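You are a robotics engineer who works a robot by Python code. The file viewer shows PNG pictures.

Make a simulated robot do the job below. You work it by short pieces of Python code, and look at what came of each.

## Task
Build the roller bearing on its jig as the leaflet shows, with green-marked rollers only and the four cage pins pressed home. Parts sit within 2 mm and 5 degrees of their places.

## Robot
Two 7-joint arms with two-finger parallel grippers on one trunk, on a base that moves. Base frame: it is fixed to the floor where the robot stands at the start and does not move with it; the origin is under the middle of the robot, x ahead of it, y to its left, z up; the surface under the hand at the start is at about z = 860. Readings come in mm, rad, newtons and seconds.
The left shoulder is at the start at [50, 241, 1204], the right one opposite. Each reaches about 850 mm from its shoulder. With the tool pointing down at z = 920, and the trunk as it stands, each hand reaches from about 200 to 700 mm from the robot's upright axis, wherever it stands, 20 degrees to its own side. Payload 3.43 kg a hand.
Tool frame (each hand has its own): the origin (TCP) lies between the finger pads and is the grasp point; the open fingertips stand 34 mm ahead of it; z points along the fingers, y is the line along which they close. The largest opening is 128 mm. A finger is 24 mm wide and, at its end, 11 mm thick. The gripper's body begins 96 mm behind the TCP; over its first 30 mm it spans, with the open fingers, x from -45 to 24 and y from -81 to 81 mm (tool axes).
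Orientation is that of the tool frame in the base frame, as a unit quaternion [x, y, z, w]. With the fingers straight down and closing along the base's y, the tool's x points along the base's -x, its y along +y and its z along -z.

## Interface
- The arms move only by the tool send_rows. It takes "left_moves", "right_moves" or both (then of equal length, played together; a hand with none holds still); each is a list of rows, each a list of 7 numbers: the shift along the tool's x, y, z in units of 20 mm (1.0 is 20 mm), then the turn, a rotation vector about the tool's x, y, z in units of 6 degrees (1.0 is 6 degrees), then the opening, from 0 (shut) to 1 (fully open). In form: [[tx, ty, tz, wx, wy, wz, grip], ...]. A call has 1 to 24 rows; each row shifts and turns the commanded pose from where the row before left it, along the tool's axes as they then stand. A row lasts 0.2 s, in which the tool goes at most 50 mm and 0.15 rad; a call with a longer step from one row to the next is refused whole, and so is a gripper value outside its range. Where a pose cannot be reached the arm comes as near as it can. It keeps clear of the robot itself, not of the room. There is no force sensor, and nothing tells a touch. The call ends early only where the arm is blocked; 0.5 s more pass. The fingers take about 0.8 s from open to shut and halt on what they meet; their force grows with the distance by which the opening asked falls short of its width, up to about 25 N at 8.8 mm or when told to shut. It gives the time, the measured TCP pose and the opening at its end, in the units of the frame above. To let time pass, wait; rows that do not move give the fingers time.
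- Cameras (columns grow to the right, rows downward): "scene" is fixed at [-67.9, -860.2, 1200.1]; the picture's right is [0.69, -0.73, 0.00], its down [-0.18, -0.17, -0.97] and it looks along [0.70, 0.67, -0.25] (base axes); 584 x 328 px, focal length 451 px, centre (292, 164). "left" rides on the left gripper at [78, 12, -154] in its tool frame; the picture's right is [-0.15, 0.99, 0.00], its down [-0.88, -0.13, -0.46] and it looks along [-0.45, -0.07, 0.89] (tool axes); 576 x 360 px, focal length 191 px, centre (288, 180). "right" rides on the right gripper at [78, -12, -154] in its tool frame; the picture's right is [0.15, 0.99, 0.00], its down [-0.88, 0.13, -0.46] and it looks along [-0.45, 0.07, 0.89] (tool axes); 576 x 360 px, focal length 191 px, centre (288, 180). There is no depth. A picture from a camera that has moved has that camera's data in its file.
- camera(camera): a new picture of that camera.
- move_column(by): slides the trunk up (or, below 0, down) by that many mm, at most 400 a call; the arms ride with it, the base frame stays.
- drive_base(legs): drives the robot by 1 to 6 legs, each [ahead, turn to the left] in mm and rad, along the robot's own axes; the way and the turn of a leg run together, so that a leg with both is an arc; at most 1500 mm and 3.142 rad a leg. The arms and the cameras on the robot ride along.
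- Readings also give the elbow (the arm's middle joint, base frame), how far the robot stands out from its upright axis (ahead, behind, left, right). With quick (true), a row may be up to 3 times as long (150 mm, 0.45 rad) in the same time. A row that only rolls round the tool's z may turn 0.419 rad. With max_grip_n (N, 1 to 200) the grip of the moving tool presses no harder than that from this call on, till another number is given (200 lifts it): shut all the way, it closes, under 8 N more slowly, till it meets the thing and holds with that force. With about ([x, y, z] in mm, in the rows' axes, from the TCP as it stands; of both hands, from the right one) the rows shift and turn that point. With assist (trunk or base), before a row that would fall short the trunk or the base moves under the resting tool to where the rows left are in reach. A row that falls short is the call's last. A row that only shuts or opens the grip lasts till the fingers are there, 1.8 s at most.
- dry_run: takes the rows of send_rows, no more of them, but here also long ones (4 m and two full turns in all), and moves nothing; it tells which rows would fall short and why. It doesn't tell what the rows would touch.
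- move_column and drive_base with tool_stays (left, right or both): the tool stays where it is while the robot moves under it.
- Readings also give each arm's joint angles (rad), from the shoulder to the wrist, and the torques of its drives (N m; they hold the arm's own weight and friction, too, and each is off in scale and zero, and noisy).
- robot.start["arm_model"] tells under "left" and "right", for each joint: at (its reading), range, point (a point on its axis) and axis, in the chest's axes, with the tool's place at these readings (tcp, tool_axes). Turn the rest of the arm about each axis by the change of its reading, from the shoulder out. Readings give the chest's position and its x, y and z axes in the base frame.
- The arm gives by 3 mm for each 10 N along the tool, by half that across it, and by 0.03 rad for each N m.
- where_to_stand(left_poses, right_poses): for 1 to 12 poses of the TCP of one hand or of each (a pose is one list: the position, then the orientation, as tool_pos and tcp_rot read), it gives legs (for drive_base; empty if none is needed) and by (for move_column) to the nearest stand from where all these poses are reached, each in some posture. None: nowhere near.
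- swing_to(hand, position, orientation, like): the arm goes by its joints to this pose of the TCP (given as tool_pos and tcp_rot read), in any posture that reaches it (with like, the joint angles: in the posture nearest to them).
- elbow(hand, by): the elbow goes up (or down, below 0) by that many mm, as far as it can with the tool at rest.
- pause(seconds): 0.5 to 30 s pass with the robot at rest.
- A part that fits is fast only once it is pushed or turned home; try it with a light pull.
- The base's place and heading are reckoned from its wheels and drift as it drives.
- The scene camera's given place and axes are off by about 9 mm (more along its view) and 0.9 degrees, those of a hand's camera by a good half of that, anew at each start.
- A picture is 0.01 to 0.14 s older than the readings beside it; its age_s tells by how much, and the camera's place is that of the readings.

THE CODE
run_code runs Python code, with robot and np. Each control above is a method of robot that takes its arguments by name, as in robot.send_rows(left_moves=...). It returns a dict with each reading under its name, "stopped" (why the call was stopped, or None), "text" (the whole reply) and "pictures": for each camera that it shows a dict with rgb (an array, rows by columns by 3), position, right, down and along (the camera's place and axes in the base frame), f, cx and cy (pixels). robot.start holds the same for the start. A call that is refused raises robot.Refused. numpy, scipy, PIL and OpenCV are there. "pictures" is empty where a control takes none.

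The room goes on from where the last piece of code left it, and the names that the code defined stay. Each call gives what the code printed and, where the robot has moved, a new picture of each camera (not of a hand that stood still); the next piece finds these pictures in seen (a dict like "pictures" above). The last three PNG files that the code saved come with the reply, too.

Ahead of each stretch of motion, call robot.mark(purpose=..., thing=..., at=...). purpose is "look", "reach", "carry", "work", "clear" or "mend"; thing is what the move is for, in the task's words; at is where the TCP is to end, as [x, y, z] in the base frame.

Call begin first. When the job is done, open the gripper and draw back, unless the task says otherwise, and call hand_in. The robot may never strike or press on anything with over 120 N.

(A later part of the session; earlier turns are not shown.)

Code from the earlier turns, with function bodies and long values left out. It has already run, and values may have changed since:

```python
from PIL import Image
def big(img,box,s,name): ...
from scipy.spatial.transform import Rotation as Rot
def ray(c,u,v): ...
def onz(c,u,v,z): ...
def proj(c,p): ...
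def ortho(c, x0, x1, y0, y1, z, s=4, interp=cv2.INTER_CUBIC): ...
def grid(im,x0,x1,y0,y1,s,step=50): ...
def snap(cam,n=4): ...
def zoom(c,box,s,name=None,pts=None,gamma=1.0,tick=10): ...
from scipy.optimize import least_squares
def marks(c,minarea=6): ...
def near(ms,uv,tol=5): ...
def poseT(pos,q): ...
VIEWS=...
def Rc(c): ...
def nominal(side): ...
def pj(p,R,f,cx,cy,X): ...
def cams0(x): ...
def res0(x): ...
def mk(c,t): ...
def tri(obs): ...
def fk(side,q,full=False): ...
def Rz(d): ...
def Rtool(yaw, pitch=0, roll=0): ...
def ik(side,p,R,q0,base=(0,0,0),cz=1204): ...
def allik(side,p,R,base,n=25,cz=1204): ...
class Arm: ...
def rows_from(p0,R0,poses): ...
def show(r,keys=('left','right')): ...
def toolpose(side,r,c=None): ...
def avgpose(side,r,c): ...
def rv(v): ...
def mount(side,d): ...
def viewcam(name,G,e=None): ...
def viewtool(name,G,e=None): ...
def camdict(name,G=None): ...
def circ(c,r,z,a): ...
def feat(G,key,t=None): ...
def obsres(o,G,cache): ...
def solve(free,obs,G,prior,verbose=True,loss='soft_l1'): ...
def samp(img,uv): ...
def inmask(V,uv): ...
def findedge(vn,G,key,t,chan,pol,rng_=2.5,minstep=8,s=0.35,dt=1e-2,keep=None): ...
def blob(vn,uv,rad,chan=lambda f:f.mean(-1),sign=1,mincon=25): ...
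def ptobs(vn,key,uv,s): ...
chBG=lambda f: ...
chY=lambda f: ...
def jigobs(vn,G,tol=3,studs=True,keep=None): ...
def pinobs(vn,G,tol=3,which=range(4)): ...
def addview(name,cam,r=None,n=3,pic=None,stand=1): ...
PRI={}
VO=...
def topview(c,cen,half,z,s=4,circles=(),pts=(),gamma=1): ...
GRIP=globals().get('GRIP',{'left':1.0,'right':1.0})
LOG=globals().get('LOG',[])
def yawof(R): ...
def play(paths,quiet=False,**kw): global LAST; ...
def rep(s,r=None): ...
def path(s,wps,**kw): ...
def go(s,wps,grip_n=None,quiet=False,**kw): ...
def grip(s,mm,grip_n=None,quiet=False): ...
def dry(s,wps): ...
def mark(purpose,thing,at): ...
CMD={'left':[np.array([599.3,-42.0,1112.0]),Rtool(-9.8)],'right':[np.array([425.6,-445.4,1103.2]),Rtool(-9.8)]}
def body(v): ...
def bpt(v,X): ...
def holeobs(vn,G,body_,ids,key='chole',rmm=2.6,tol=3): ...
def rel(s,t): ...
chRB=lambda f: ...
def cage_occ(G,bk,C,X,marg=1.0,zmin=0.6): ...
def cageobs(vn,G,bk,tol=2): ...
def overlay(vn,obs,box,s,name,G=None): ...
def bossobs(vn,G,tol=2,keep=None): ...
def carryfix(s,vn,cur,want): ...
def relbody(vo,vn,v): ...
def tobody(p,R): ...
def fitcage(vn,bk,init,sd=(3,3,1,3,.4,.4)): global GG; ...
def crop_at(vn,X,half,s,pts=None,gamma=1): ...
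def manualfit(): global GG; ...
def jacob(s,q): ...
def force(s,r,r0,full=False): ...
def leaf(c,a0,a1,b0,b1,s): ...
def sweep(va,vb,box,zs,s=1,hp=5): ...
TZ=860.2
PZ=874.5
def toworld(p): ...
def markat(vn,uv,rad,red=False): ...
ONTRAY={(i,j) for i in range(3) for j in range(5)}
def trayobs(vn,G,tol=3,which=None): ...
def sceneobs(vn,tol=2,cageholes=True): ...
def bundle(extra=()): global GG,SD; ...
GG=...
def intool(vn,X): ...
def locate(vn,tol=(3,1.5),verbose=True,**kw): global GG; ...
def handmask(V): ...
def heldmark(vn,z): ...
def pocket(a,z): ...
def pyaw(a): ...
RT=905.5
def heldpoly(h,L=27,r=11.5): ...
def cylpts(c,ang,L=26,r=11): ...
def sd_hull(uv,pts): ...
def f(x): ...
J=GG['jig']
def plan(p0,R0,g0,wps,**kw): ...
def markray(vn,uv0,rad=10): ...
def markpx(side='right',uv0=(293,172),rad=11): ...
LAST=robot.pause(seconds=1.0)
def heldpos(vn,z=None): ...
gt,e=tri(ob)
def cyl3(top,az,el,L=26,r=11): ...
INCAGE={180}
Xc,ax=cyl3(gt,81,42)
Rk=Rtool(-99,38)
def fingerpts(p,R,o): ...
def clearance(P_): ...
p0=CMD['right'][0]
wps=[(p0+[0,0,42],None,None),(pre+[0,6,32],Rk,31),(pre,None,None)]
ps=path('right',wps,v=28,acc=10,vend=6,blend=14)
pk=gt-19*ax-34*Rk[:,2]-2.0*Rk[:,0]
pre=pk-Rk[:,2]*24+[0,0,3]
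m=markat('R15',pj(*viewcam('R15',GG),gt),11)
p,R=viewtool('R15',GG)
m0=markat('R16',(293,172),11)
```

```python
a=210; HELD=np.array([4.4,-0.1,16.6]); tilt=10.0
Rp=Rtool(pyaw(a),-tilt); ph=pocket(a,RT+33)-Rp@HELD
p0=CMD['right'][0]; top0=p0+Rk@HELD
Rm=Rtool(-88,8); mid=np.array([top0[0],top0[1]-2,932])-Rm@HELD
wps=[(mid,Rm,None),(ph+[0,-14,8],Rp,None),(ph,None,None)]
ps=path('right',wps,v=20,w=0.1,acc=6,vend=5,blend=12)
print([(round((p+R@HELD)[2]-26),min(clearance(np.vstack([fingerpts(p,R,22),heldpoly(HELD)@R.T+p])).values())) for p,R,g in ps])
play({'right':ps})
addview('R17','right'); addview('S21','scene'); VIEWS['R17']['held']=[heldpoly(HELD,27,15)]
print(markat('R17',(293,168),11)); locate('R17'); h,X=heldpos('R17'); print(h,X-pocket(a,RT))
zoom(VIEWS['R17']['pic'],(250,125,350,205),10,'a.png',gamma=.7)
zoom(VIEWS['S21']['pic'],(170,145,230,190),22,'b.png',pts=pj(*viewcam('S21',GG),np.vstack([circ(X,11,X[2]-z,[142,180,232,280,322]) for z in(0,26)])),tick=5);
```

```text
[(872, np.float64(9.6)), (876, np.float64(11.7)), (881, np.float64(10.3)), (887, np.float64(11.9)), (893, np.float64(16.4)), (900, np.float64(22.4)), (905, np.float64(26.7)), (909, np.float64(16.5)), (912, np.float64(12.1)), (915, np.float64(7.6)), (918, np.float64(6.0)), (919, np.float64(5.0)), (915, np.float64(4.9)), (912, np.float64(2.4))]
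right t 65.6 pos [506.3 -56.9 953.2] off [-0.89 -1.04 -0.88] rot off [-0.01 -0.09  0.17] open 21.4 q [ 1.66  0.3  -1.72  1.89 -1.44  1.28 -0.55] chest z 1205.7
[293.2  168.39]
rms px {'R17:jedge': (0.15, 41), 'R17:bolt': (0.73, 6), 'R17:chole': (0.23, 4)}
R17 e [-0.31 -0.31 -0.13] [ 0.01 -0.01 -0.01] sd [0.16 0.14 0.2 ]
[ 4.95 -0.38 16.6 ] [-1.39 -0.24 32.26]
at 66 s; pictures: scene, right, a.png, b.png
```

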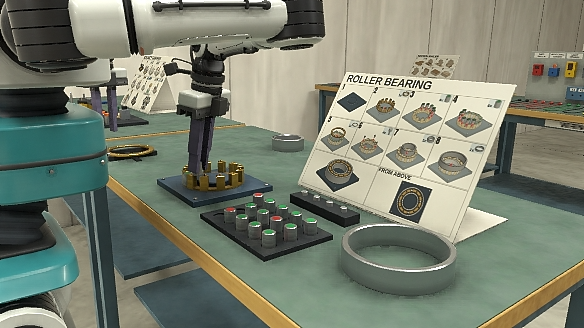

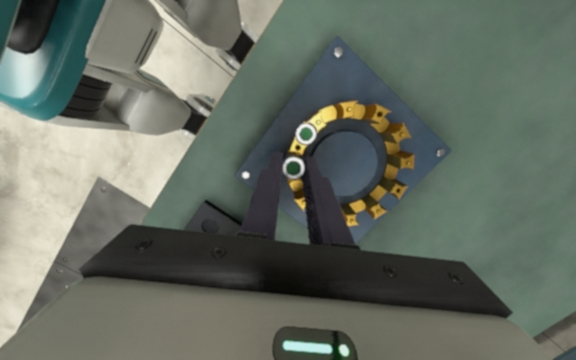

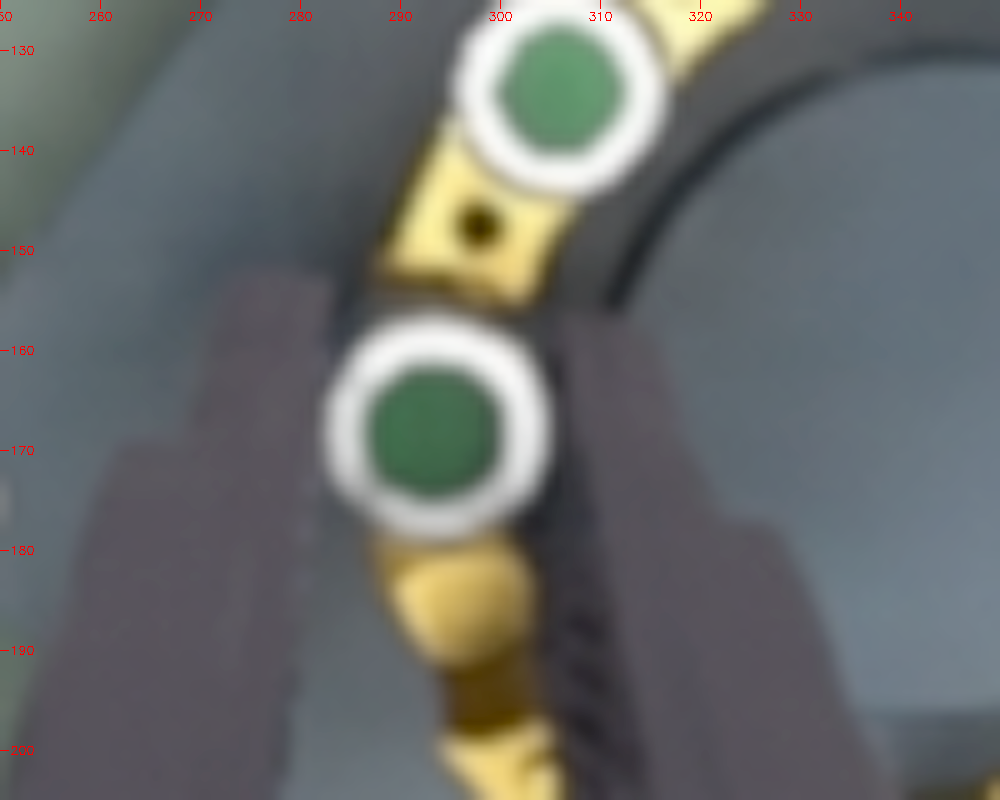

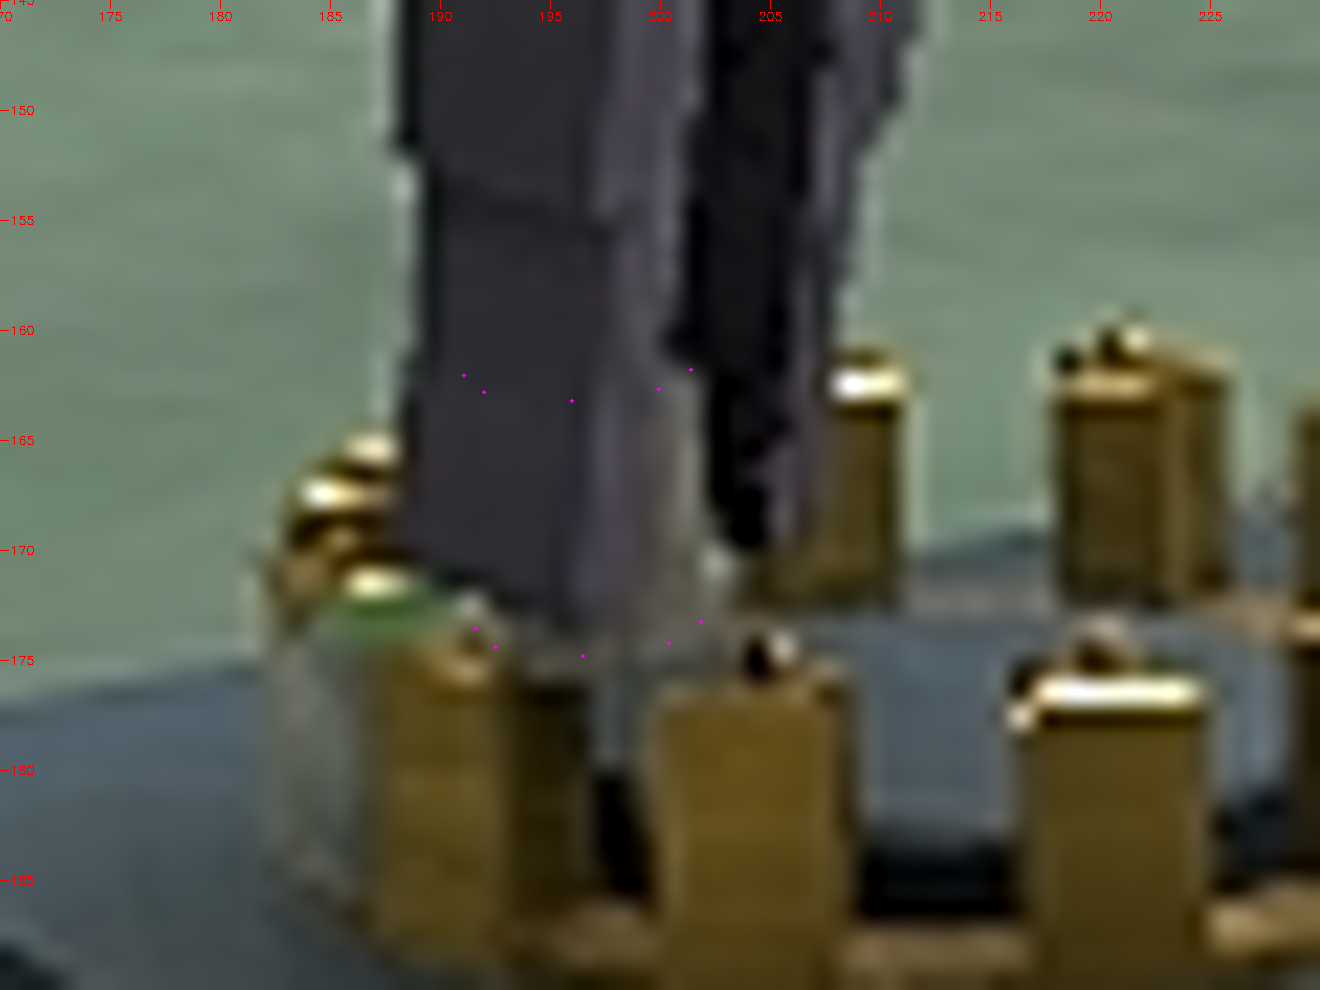

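```python
tang=-Rz(pyaw(a))[:,0]*-1
e=pocket(a,RT)-(X+0.6*Rz(pyaw(a))[:,0]); p0=CMD['right'][0]; print(e)
go('right',[(p0+[e[0],e[1],-3],None,None),(p0+[e[0],e[1],-13],None,None)],v=4,acc=2.5,blend=1.5)
addview('R18','right'); VIEWS['R18']['held']=[heldpoly(HELD,27,15)]
locate('R18'); h,X=heldpos('R18'); print(markat('R18',(293,168),11),h,X-pocket(a,RT),force('right',LAST,VIEWS['R17']['read']))
p,R=viewtool('R18',GG); print('tips',p+R@[12,0,34],p+R@[-12,0,34])
```

```text
[  1.18   0.8  -32.26]
right t 66.9 pos [508.4 -55.5 940.9] off [ 0.02 -0.44 -0.18] rot off [0.03 0.15 0.34] open 21.4 q [ 1.63  0.3  -1.74  1.87 -1.46  1.27 -0.56] chest z 1205.7
rms px {'R18:jedge': (0.14, 39), 'R18:bolt': (0.62, 6), 'R18:chole': (0.16, 4)}
R18 e [-0.55 -0.61 -0.17] [-0.    0.01 -0.05] sd [0.15 0.13 0.19]
[293.19 168.37] [ 4.97 -0.4  16.6 ] [ 0.44  0.61 20.37] [-2.64 -0.07  0.57 -0.12  0.04 -0.07]
tips [501.85 -39.08 909.96] [510.17 -61.21 905.78]
at 67 s; pictures: scene, right
```

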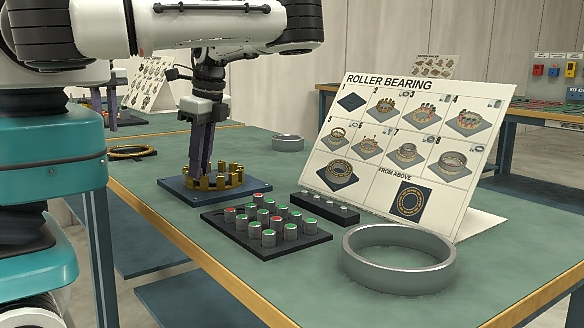

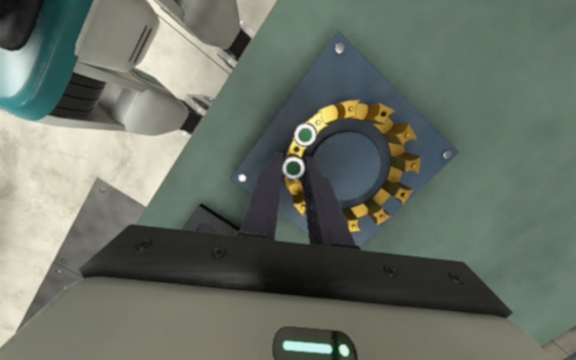

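```python
p0=CMD['right'][0]
go('right',[(p0+[-0.3,-0.4,-18.6],None,None)],v=7,acc=5,vend=3)
print(markpx(uv0=(293,168)),force('right',LAST,VIEWS['R17']['read']))
src=r'''
NV=[100]
def view(side='right',n=3):
    NV[0]+=1; return addview('%s%d'%(side[0].upper(),NV[0]),side,n=n)
def cagemarks(vn):
    C=viewcam(vn,GG); out={}
    for a in sorted(INCAGE):
        X=pocket(a,RT); uv=pj(*C,X); rim=pj(*C,circ(X,6.5,X[2],np.arange(0,360,45)))
        if inmask(VIEWS[vn],rim).any(): continue
        q=markat(vn,uv,np.linalg.norm(rim-uv,axis=1).max()*1.5+1)
        out[a]=None if q is None else np.round((onz(camdict(vn),*q,RT)-X)[:2],1).tolist()
    return out
def relocate(vn,verbose=False):
    """hand pose from the jig, then the cage's slack on its studs from its holes"""
    global GG
    locate(vn,verbose=verbose)
    if sum(o['key'][0]=='chole' for o in VO[vn])>=2:
        PRI['cageJ']=(GG['cageJ'].copy(),np.array([.3,.3,.01,.15,.001,.001]))
        GG,_=solve(['e_'+vn,'cageJ'],VO[vn],GG,PRI,verbose=False)
def to_roller(ij,yaw,up=40,release=True):
    pr=np.r_[GG['r%d%d'%ij],GG['rz'][0]+42]; Rv=Rtool(yaw); p0=CMD['right'][0]
    if release:
        mark('clear','green-marked roller',p0+[0,0,up]); grip('right',27,quiet=True)
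    mark('reach','green-marked roller',pr-[0,0,28])
    go('right',[(p0+[0,0,up],None,None),(pr+[0,0,18],Rv,31),(pr,Rv,None)],v=40,acc=11,vend=7,blend=16,quiet=True)
    vn=view(); locate(vn,verbose=False); d=intool(vn,feat(GG,('rol',)+ij)[0]); h=heldmark(vn,d[2])
    print('roller',ij,'in tool',d,'seen',h,'open',LAST['right_opening']); assert h is not None and np.abs(h-d).max()<1.5
    return h
def pick(ij,d):
    global HELD,M0
    assert np.abs(d[:2]).max()<5
    go('right',[(rel('right',[d[0],d[1],5]),None,None),(rel('right',[d[0],d[1],d[2]-14.7]),None,None)],v=13,acc=7,vend=5,blend=4,quiet=True)
    grip('right',20,quiet=True); ONTRAY.discard(ij)
    vn=view(); locate(vn,verbose=False); z=intool(vn,feat(GG,('rol',)+ij)[0])[2]; HELD=heldmark(vn,z); M0=markat(vn,(293,173),11)
    print('held',HELD,M0,'open',LAST['right_opening']); assert 21<LAST['right_opening']<22.3 and abs(HELD[0])<4
def carry(a):
    global HV
    Rp=Rtool(pyaw(a)); ph=pocket(a,RT+31.5)-Rp@HELD; p0=CMD['right'][0]; d=(p0-ph)*[1,1,0]; d/=np.linalg.norm(d)
    mark('carry','green-marked roller',ph-[0,0,30])
    go('right',[(np.r_[p0[:2],ph[2]+9],None,None),(ph+d*12+[0,0,9],Rp,None),(ph,Rp,None)],v=32,w=0.12,acc=8,vend=6,blend=18,quiet=True)
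    vn=HV=view(); VIEWS[vn]['held']=[heldpoly(HELD)]; m=markat(vn,(293,173),11)
    assert LAST['right_opening']>21 and m is not None and np.abs(m-M0).max()<1.0,('slip',m,M0,LAST['right_opening'])
    relocate(vn); h,X=heldpos(vn); e=pocket(a,RT)-X
    print('over pocket',a,'mark moved',m-M0,'to go',e,'cage',GG['cageJ'][[0,1,3]],'q',np.array(LAST['right_joint angles']),cagemarks(vn)); return e
def insert(a,e):
    assert np.abs(e[:2]).max()<4
    p0=CMD['right'][0]; R=CMD['right'][1]; g=GRIP['right']; dz=-e[2]-max(1.0,887.3-(RT+HELD[2]-34))
    zs=[1.0,2.2,4.2,6.7,9.7,14,20,dz-3,dz]; fr=[.6,1,1,1,1,1,1,1,1]
    play({'right':[(p0+[e[0]*f,e[1]*f,-z],R,g) for z,f in zip(zs,fr)]},quiet=True)
    vn=view(); VIEWS[vn]['held']=[heldpoly(HELD)]; m=markat(vn,(293,173),11); relocate(vn); h,X=heldpos(vn)
    F=force('right',LAST,VIEWS[HV]['read'])
    print('in pocket',a,'mark moved',m-M0,'off',X-pocket(a,RT),'force',F[:3])
    assert np.abs(m-M0).max()<1.2 and (X-pocket(a,RT))[2]<4 and np.abs((X-pocket(a,RT))[:2]).max()<2
    INCAGE.add(a)
'''
open('lib4.py','w').write(src); exec(src)
RT=905.8; INCAGE.add(210)
d=to_roller((1,3),-9.7)
addview('S22','scene');zoom(VIEWS['S22']['pic'],(170,150,290,230),12,'b.png'); print(cagemarks('R%d'%NV[0]))
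```

```text
right t 68.0 pos [508.2 -55.2 923.4] off [0.12 0.26 0.92] rot off [0.04 0.16 0.28] open 21.4 q [ 1.6   0.29 -1.76  1.86 -1.5   1.24 -0.56] chest z 1205.7
[293.18 168.5 ] [-2.04 -1.97  0.57  0.03  0.22 -0.01]
roller (1, 3) in tool [-0.33 -0.64 42.55] seen [-0.33 -0.68 42.55] open 30.6
{180: [0.8, 0.7], 210: [1.0, 0.6]}
at 73 s; pictures: scene, right, b.png
```

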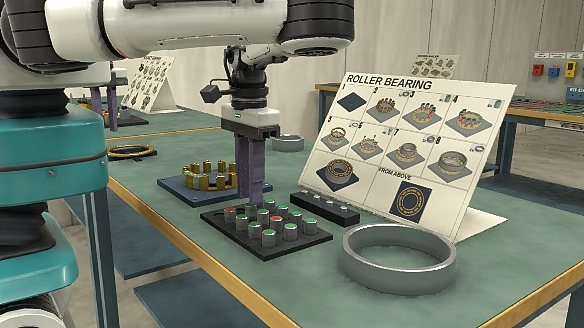

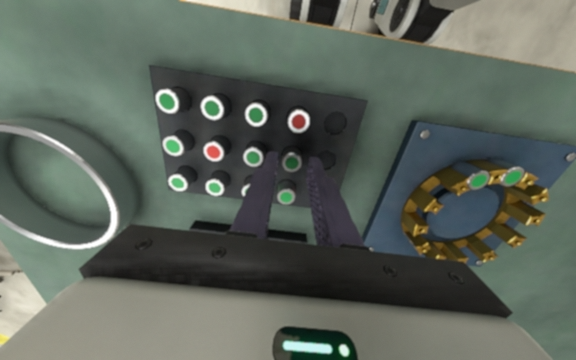

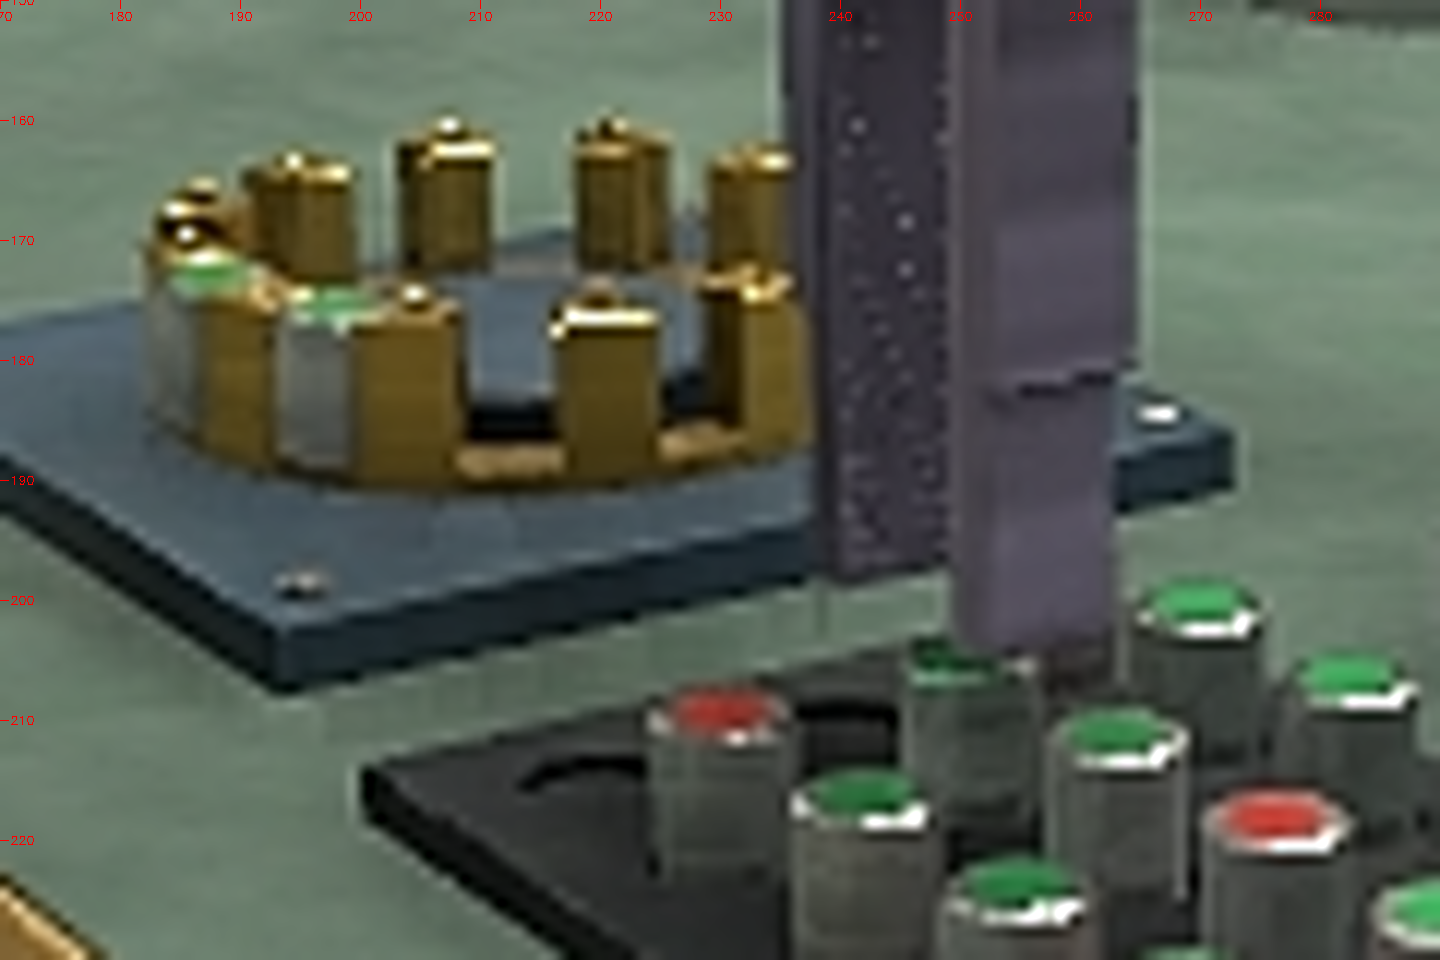

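```python
pick((1,3),d); e=carry(240)
overlay(HV,VO[HV],(200,40,480,260),4,'a.png');
```

```text
held [-0.21  0.05 13.7 ] [292.86 174.64] open 21.6
Traceback (most recent call last):
  File "code58", line 2, in <module>
    pick((1,3),d); e=carry(240)
                     ~~~~~^^^^^
AssertionError: ('slip', None, array([292.86, 174.64]), 19.4)
at 77 s; pictures: scene, right
```

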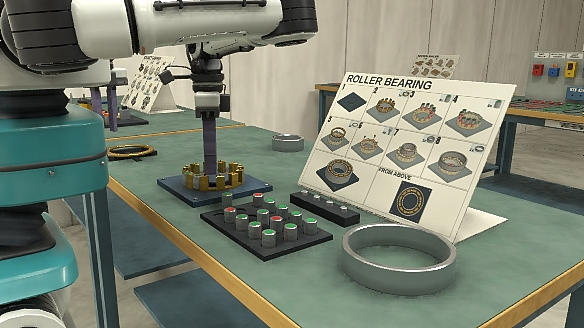

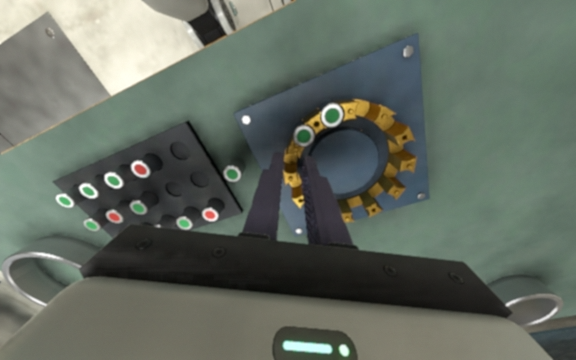

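```python
vn=HV; locate(vn); m=markat(vn,(233,174),10); FP=onz(camdict(vn),*m,TZ+26); print(m,FP,Rz(J[2]).T@(FP-np.r_[J[:2],0]))
print(cagemarks(vn))
print([(ij,o is not None) for ij in sorted(ONTRAY) for o in [next((o for o in VO[vn] if o['key']==('rol',)+ij),None)]])
s,p0,R0_,r0=LOG[-2]; print(r0['clock'],LOG[-1][3]['clock'])
a=240;Rp=Rtool(pyaw(a)); ph=pocket(a,RT+31.5)-Rp@HELD; dd=(p0-ph)*[1,1,0]; dd/=np.linalg.norm(dd)
for i,(p,R,g) in enumerate(plan(p0,R0_,20/128,[(np.r_[p0[:2],ph[2]+9],None,None),(ph+dd*12+[0,0,9],Rp,None),(ph,Rp,None)],v=32,w=0.12,acc=8,vend=6,blend=18)): print(i,p,round(yawof(R),1),g)
addview('S23','scene');zoom(VIEWS['S23']['pic'],(180,165,340,265),9,'a.png');
```

```text
rms px {'R103:jedge': (0.12, 30), 'R103:bolt': (0.59, 6), 'R103:rol': (0.08, 16), 'R103:chole': (0.32, 6)}
R103 e [-0.69 -0.82  0.44] [-0.06  0.02  0.02] sd [0.11 0.12 0.09]
[232.22 174.32] [ 506.32 -150.45  886.2 ] [ -36.7  -131.36  886.2 ]
{180: [0.7, -0.1], 210: [0.9, -0.5]}
[((0, 0), True), ((0, 1), True), ((0, 2), True), ((0, 3), True), ((1, 0), False), ((1, 1), True), ((1, 2), True), ((2, 0), False), ((2, 1), False), ((2, 2), False), ((2, 3), True), ((2, 4), True)]
74.6 77.2
0 [ 486.67 -245.27  916.05] -9.7 0.15625
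1 [ 486.67 -245.27  931.64] -9.7 0.15625
2 [ 487.17 -242.97  952.67] -9.7 0.15625
3 [ 492.26 -219.67  960.  ] -14.6 0.15625
4 [ 498.9  -189.21  960.  ] -20.3 0.15625
5 [ 505.55 -158.76  960.  ] -26.1 0.15625
6 [ 511.78 -130.2   960.  ] -31.5 0.15625
7 [ 516.76 -107.36  960.  ] -35.8 0.15625
8 [520.46 -90.39 959.51] -39.1 0.15625
9 [522.6  -80.59 954.51] -39.6 0.15625
10 [523.6  -76.02 951.  ] -39.6 0.15625
at 77 s; pictures: a.png
```

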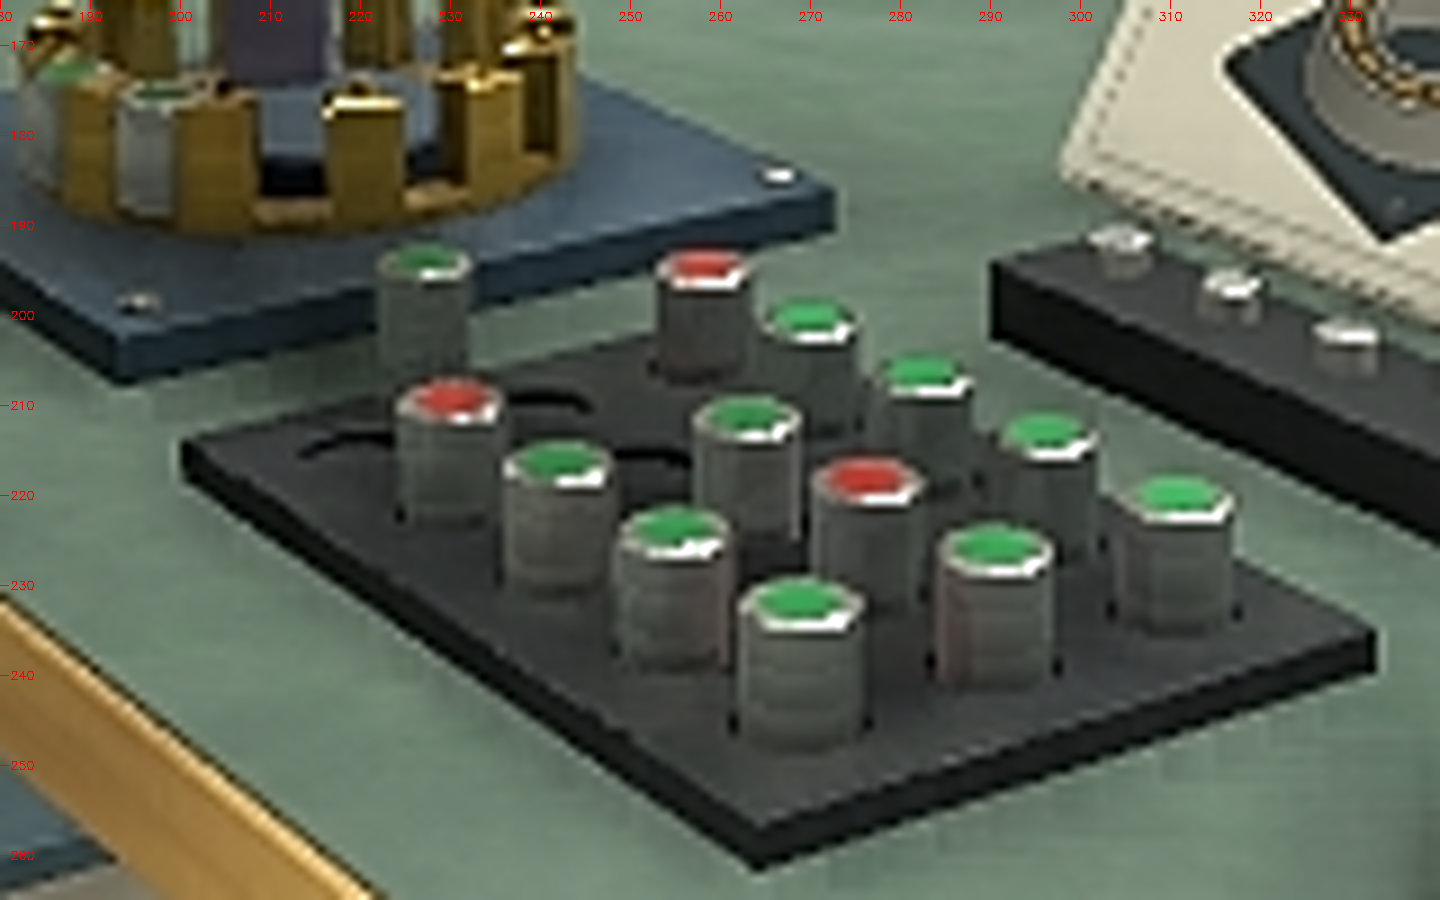

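```python
GG['r99']=FP[:2].copy()
Rv=Rtool(-80); pr=FP+[0,0,42]; p0=CMD['right'][0]
mark('mend','green-marked roller',pr-[0,0,27])
go('right',[(pr+[4,14,26],Rv,31),(pr,Rv,None)],v=30,acc=10,vend=6,blend=14)
vn=view(); locate(vn); d=intool(vn,FP); h=heldmark(vn,d[2]); print(d,h)
p,R=viewtool(vn,GG); 
q_=(fingerpts(p+R@[h[0],h[1],h[2]-14.7],R,31)-np.r_[J[:2],0])@Rz(J[2]); q_=q_[q_[:,2]<875]; print(q_[:,1].min(),q_[:,1].max())
```

```text
right t 80.1 pos [ 505.3 -150.8  928.4] off [-1.02 -0.35  0.2 ] rot off [-0.06 -0.25  0.39] open 30.6 q [ 1.68  0.48 -1.81  2.03 -1.58  1.36 -0.39] chest z 1204.4
rms px {'R104:jedge': (0.17, 20), 'R104:bolt': (0.52, 4), 'R104:rol': (0.13, 4), 'R104:chole': (0.34, 6)}
R104 e [-0.42 -0.33  0.99] [ 0.04 -0.05  0.03] sd [0.12 0.1  0.16]
[ 0.97  0.95 43.56] [ 1.27  0.7  43.56]
-151.8173046049862 -110.49917115983203
at 80 s; pictures: scene, right
```

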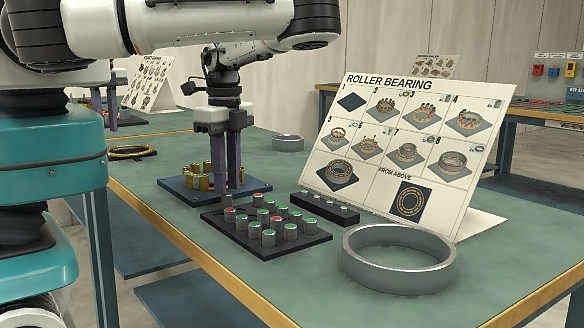

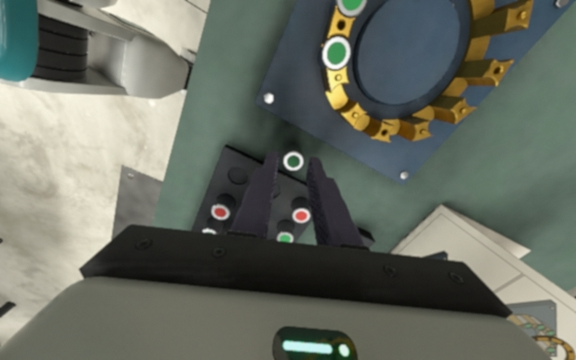

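```python
src=r'''
def pick(ij,d,top=None):
    global HELD,M0
    assert np.abs(d[:2]).max()<5
    go('right',[(rel('right',[d[0],d[1],5]),None,None),(rel('right',[d[0],d[1],d[2]-15.2]),None,None)],v=13,acc=7,vend=5,blend=4,quiet=True)
    grip('right',20,quiet=True); ONTRAY.discard(ij)
    vn=view(); locate(vn,verbose=False); z=intool(vn,feat(GG,('rol',)+ij)[0] if top is None else top)[2]; HELD=heldmark(vn,z); M0=markat(vn,(293,173),11)
    print('held',HELD,M0,'open',LAST['right_opening']); assert 21<LAST['right_opening']<22.3 and abs(HELD[0])<4
def carry(a,v=20,split=False):
    global HV
    Rp=Rtool(pyaw(a)); ph=pocket(a,RT+31.5)-Rp@HELD; p0=CMD['right'][0]; d=(p0-ph)*[1,1,0]; d/=np.linalg.norm(d)
    mark('carry','green-marked roller',ph-[0,0,30])
    up=np.r_[p0[:2],ph[2]+7]; wps=[(ph+d*10+[0,0,7],Rp,None),(ph,Rp,None)]
    if split:
        go('right',[(up-[0,0,16],None,None)],v=v,acc=4,quiet=True); m=markpx(); print('lifted, mark moved',m-M0); assert np.abs(m-M0).max()<1
    go('right',[(up,None,None)]+wps,v=v,w=0.1,acc=4,vend=6,blend=16,quiet=True)
    vn=HV=view(); VIEWS[vn]['held']=[heldpoly(HELD)]; m=markat(vn,(293,173),11)
    assert LAST['right_opening']>21 and m is not None and np.abs(m-M0).max()<1.0,('slip',m,M0,LAST['right_opening'])
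    relocate(vn); h,X=heldpos(vn); e=pocket(a,RT)-X
    print('over pocket',a,'mark moved',m-M0,'to go',e,'cage',GG['cageJ'][[0,1,3]],'q',np.array(LAST['right_joint angles']),cagemarks(vn)); return e
'''
open('lib5.py','w').write(src); exec(src)
pick((9,9),h,top=FP); e=carry(240,split=True)
```

```text
held [-2.61  0.09 15.17] [292.51 176.21] open 21.7
lifted, mark moved [-0.05  0.06]
over pocket 240 mark moved [ 0.08 -0.02] to go [ -0.13   0.1  -32.16] cage [564.75 -26.81   5.57] q [ 1.69  0.24 -1.74  1.84 -1.5   1.41 -1.04] {180: [0.6, -0.0], 210: [0.7, -0.5]}
at 88 s; pictures: scene, right
```

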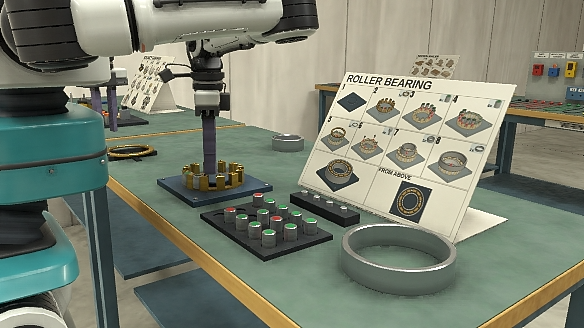

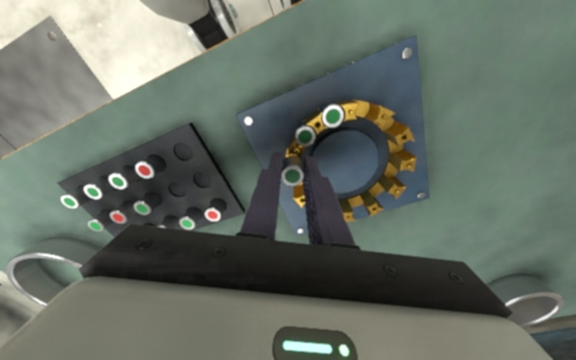

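```python
insert(240,e)
d=to_roller((2,3),-9.7); print(cagemarks('R%d'%NV[0]))
```

```text
in pocket 240 mark moved [-0.03  0.17] off [0.72 0.13 1.83] force [ 0.71 -0.97  0.9 ]
roller (2, 3) in tool [ 0.81 -1.84 42.59] seen [ 0.88 -2.01 42.59] open 30.5
{180: [0.1, 1.3], 210: [0.2, 1.0], 240: [0.2, 1.0]}
at 93 s; pictures: scene, right
```

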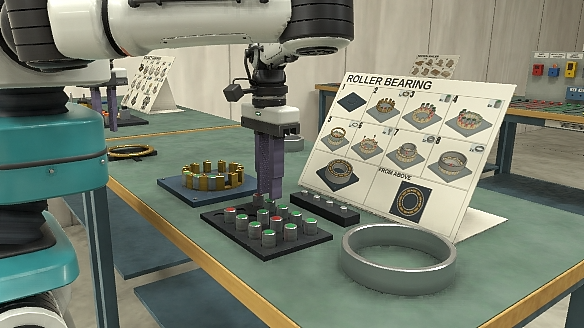

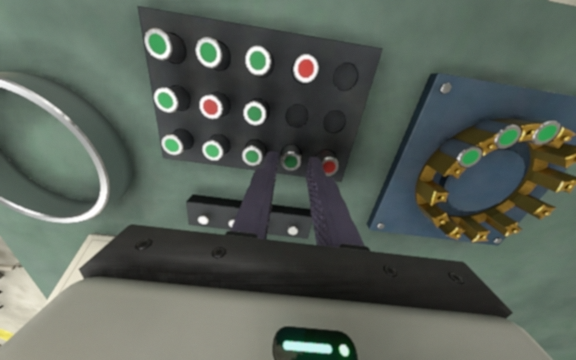

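```python
src=r'''
def carry(a,via=(),v=20):
    global HV
    Rp=Rtool(pyaw(a)); ph=pocket(a,RT+31.5)-Rp@HELD; p0,R0=CMD['right']; z=ph[2]+7
    pts=[np.r_[p0[:2],z]]+[np.r_[q,z] for q in via]; d=(pts[-1]-ph)*[1,1,0]; d/=np.linalg.norm(d); pts.append(ph+d*10+[0,0,7])
    s=np.r_[0,np.cumsum(np.linalg.norm(np.diff(pts,axis=0),axis=1))]; y0=yawof(R0); y1=pyaw(a)
    mark('carry','green-marked roller',ph-[0,0,30])
    go('right',[(p,Rtool(y0+(y1-y0)*k/s[-1]),None) for p,k in zip(pts,s)]+[(ph,Rp,None)],v=v,w=0.1,acc=4,vend=6,blend=22,quiet=True)
    vn=HV=view(); VIEWS[vn]['held']=[heldpoly(HELD)]; m=markat(vn,(293,173),11)
    assert LAST['right_opening']>21 and m is not None and np.abs(m-M0).max()<1.0,('slip',m,M0,LAST['right_opening'])
    relocate(vn); h,X=heldpos(vn); e=pocket(a,RT)-X
    print('over pocket',a,'mark moved',m-M0,'to go',e,'cage',GG['cageJ'][[0,1,3]],'q',np.array(LAST['right_joint angles']),cagemarks(vn)); return e
'''
open('lib6.py','w').write(src); exec(src)
pick((2,3),d); e=carry(270,via=[(503,-226),(503,-185)])
```

```text
held [-0.41 -0.12 14.87] [292.56 174.2 ] open 21.8
over pocket 270 mark moved [0.23 0.01] to go [  0.18  -1.2  -31.75] cage [564.78 -26.6    5.29] q [ 1.67  0.26 -1.73  1.74 -1.5   1.42 -1.67] {180: [0.1, 0.4], 210: [0.2, 0.2], 240: [0.3, -0.2]}
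at 98 s; pictures: scene, right
```

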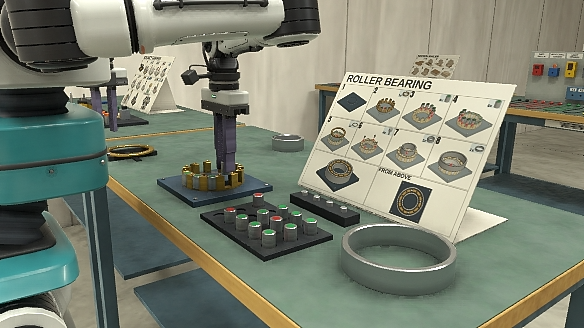

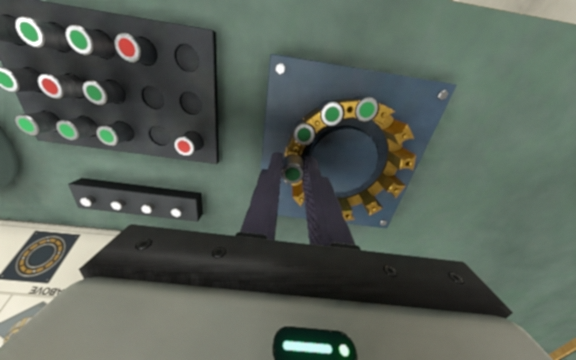

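```python
insert(270,e)
d=to_roller((1,2),-9.7); pick((1,2),d); e=carry(300,via=[(499,-185)])
```

```text
in pocket 270 mark moved [0.16 0.15] off [ 0.23 -0.02  1.45] force [-0.38 -1.22  0.28]
roller (1, 2) in tool [ 0.04 -1.6  42.11] seen [ 0.27 -1.62 42.11] open 30.5
held [ 0.71  0.01 14.65] [292.95 173.33] open 21.5
over pocket 300 mark moved [ 0.16 -0.13] to go [  0.21  -2.27 -31.85] cage [564.55 -26.66   5.15] q [ 1.66  0.21 -1.72  1.59 -1.49  1.44 -2.29] {180: [-0.1, 0.4], 210: [0.1, 0.2], 240: [0.3, 0.3], 270: [0.5, 0.2]}
at 109 s; pictures: scene, right
```

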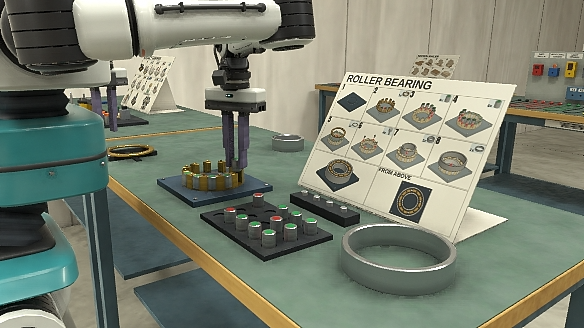

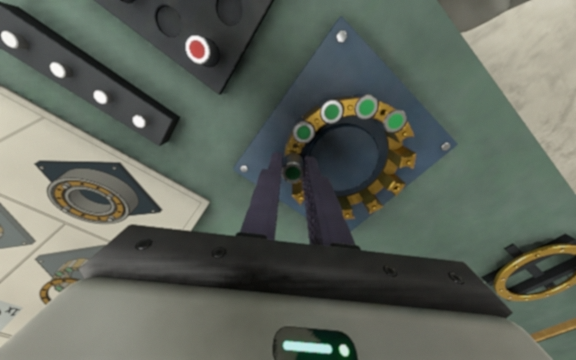

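```python
insert(300,e)
def pyaw(a):
    y=(GG['cageJ'][3]-15+a-90+110)%180-110
    return y-180 if a==330 else y
d=to_roller((2,2),-99.7); pick((2,2),d); e=carry(330,via=[(497,-250),(500,-185)])
```

```text
in pocket 300 mark moved [ 0.2  -0.09] off [ 0.02 -0.47  1.18] force [-0.49  2.77  0.7 ]
roller (2, 2) in tool [-0.22 -0.48 43.41] seen [-0.23 -0.54 43.41] open 30.8
held [ 0.18 -0.4  15.01] [292.44 173.61] open 21.6
Traceback (most recent call last):
  File "code65", line 6, in <module>
    d=to_roller((2,2),-99.7); pick((2,2),d); e=carry(330,via=[(497,-250),(500,-185)])
                                               ~~~~~^^^^^^^^^^^^^^^^^^^^^^^^^^^^^^^^^
AssertionError: ('slip', None, array([292.44, 173.61]), 19.5)
at 123 s; pictures: scene, right
```

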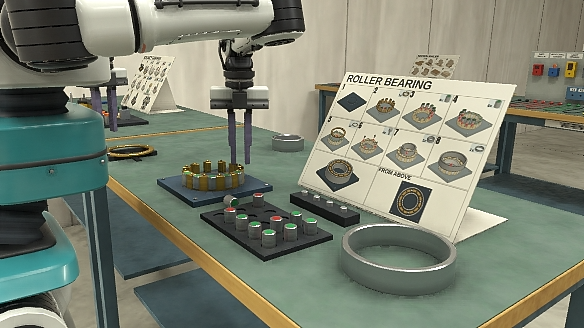

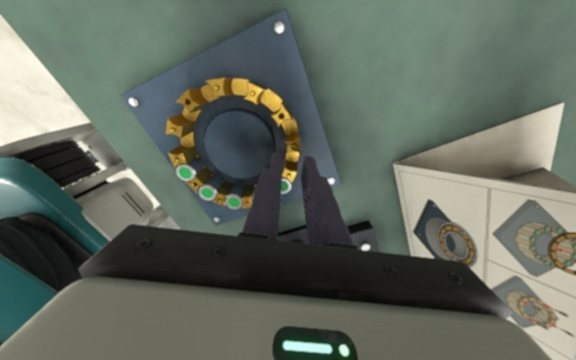

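```python
addview('S24','scene');zoom(VIEWS['S24']['pic'],(205,180,275,225),20,'a.png',tick=5); locate(HV); print(cagemarks(HV))
zoom(VIEWS[HV]['pic'],(150,150,330,250),8,'b.png',gamma=.75);
```

```text
rms px {'R118:jedge': (0.13, 40), 'R118:bolt': (0.64, 6), 'R118:chole': (0.23, 6)}
R118 e [-0.62 -1.12  0.11] [-0.02 -0.03  0.05] sd [0.13 0.12 0.18]
{180: [-0.4, -0.1], 210: [-0.1, -0.3], 240: [-0.1, -0.5]}
at 123 s; pictures: a.png, b.png
```

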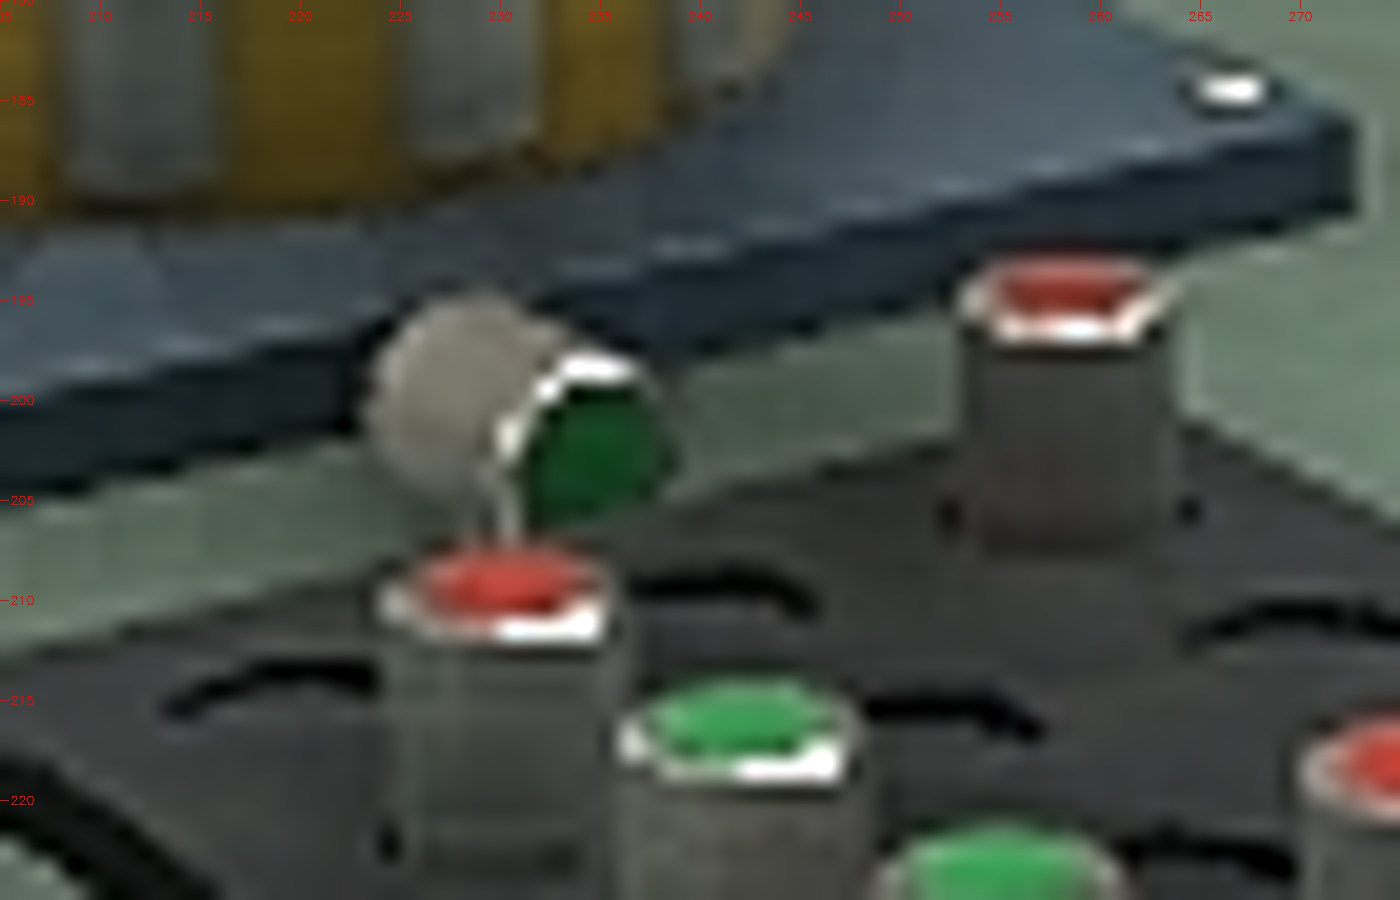

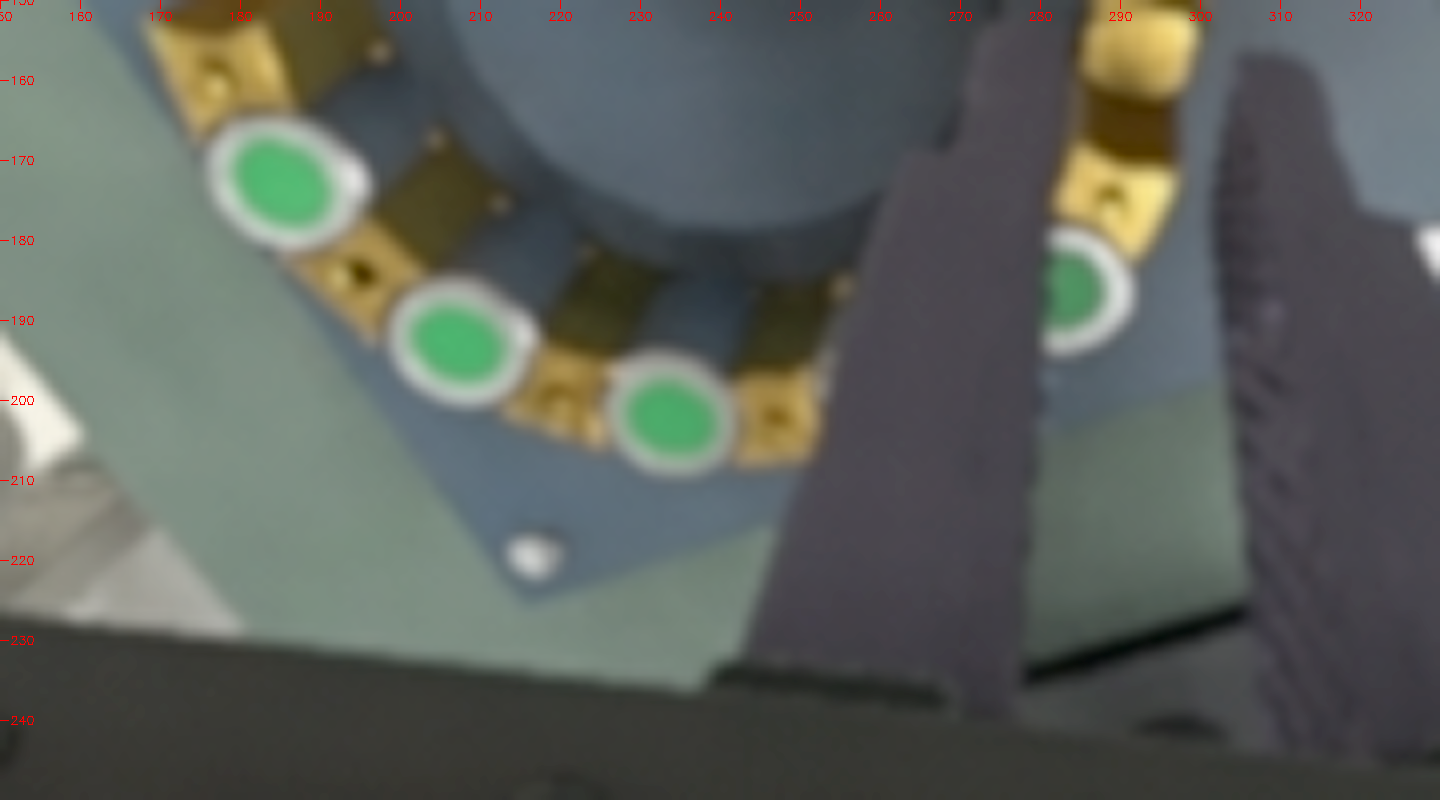

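```python
cS=camdict('S24')
sil=[(223.2,200.3),(224.5,196.7),(228.5,194.4),(232,195.6),(236.5,198),(238.8,201.5),(225,204),(229.5,206.3)]
def f(x):
    X=cylpts(x[:2],x[2],26,10.8); g=np.r_[x[:2],TZ+11]-Rz(x[2])[:,0]*13
    return np.r_[sd_hull(proj(cS,X),sil),(proj(cS,g)-(234.9,202.8))*1.5]
s=least_squares(f,[518,-150,85],diff_step=1e-4,x_scale=[1,1,2]);print(s.x,s.fun);FR=s.x
print(Rz(J[2]).T@np.r_[FR[:2]-J[:2],0])
TH=40; u=Rz(FR[2])[:,0]; Rk=Rtool(FR[2]-180,TH); top=np.r_[FR[:2],TZ+11]+13*u
pk=np.r_[top[:2],TZ+2.3]-3.5*u-Rk@np.array([12,0,34.]); HELD=Rk.T@(top-pk); print(pk,HELD,clearance(fingerpts(pk,Rk,31)))
Rp=Rtool(pyaw(330),TH-90)
for dz in(22,18,15,12,9): 
    pp=pocket(330,RT+dz)-Rp@HELD; print(dz,clearance(fingerpts(pp,Rp,21.6)),clearance(fingerpts(pp,Rp,26.6)))
print(dry('right',[(pk+[0,10,60],Rk,31),(pk,None,None),(pk+[4,30,55],None,None),(pocket(330,RT+45)-Rp@HELD,Rp,None),(pocket(330,RT+12)-Rp@HELD,Rp,None)]))
```

```text
[ 513.67 -152.98   85.36] [ 0.09  0.11  0.24  0.24 -0.18 -0.2  -0.    0.1  -0.23 -0.14]
[ -29.03 -132.6     0.  ]
[ 515.47 -130.89  896.26] [ 9.09  0.   25.09] {'post': np.float64(10.0), 'peg': np.float64(13.1), 'jig': np.float64(8.2), 'table': np.float64(2.3)}
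22 {'post': np.float64(3.2), 'peg': np.float64(7.4), 'jig': np.float64(31.4), 'table': np.float64(45.7)} {'post': np.float64(5.6), 'peg': np.float64(9.8), 'jig': np.float64(31.4), 'table': np.float64(45.7)}
18 {'post': np.float64(2.3), 'peg': np.float64(7.1), 'jig': np.float64(27.4), 'table': np.float64(41.7)} {'post': np.float64(4.6), 'peg': np.float64(9.5), 'jig': np.float64(27.4), 'table': np.float64(41.7)}
15 {'post': np.float64(1.3), 'peg': np.float64(7.1), 'jig': np.float64(24.4), 'table': np.float64(38.7)} {'post': np.float64(3.5), 'peg': np.float64(9.5), 'jig': np.float64(24.4), 'table': np.float64(38.7)}
12 {'post': np.float64(0.3), 'peg': np.float64(7.1), 'jig': np.float64(21.4), 'table': np.float64(35.7)} {'post': np.float64(2.3), 'peg': np.float64(9.5), 'jig': np.float64(21.4), 'table': np.float64(35.7)}
9 {'post': np.float64(0.0), 'peg': np.float64(7.1), 'jig': np.float64(18.4), 'table': np.float64(32.7)} {'post': np.float64(1.2), 'peg': np.float64(8.9), 'jig': np.float64(18.4), 'table': np.float64(32.7)}
every row is in reach
at 123 s; pictures: scene
```

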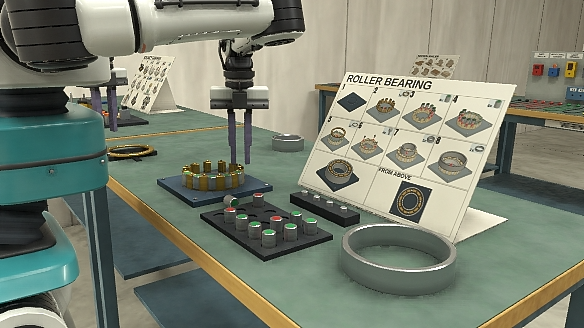

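```python
mark('mend','green-marked roller',pk)
go('right',[(np.array([523,-122,952.]),Rtool(-98,20),31)],v=30,acc=10,vend=10)
vn=view(); locate(vn); cH=camdict(vn)
X=cylpts(FR[:2],FR[2],26)
Image.fromarray(crop_at(vn,np.r_[FR[:2],TZ+11],30,16,X,.75)).save('a.png')
uv=proj(cH,top);m=markat(vn,uv,9);print(uv,m,proj(cH,np.r_[FR[:2],TZ+11]))
if m is not None: print(onz(cH,*m,TZ+11),top)
```

```text
right t 125.3 pos [ 522.5 -120.8  951.4] off [-0.5  1.2 -0.6] rot off [-0.25 -0.04  0.19] open 30.5 q [ 1.75  0.1  -1.85  1.72 -1.44  1.64 -0.03] chest z 1205.8
rms px {'R119:jedge': (0.21, 22), 'R119:bolt': (0.21, 4), 'R119:rol': (0.57, 2), 'R119:pin': (0.18, 2), 'R119:chole': (0.42, 6)}
R119 e [-0.6  -0.74  0.56] [ 0.06 -0.05  0.  ] sd [0.13 0.11 0.17]
[289.37 142.49] [289.69 142.7 ] [288.61 150.72]
[ 515.12 -140.32  871.2 ] [ 514.72 -140.02  871.2 ]
at 125 s; pictures: scene, right, a.png
```

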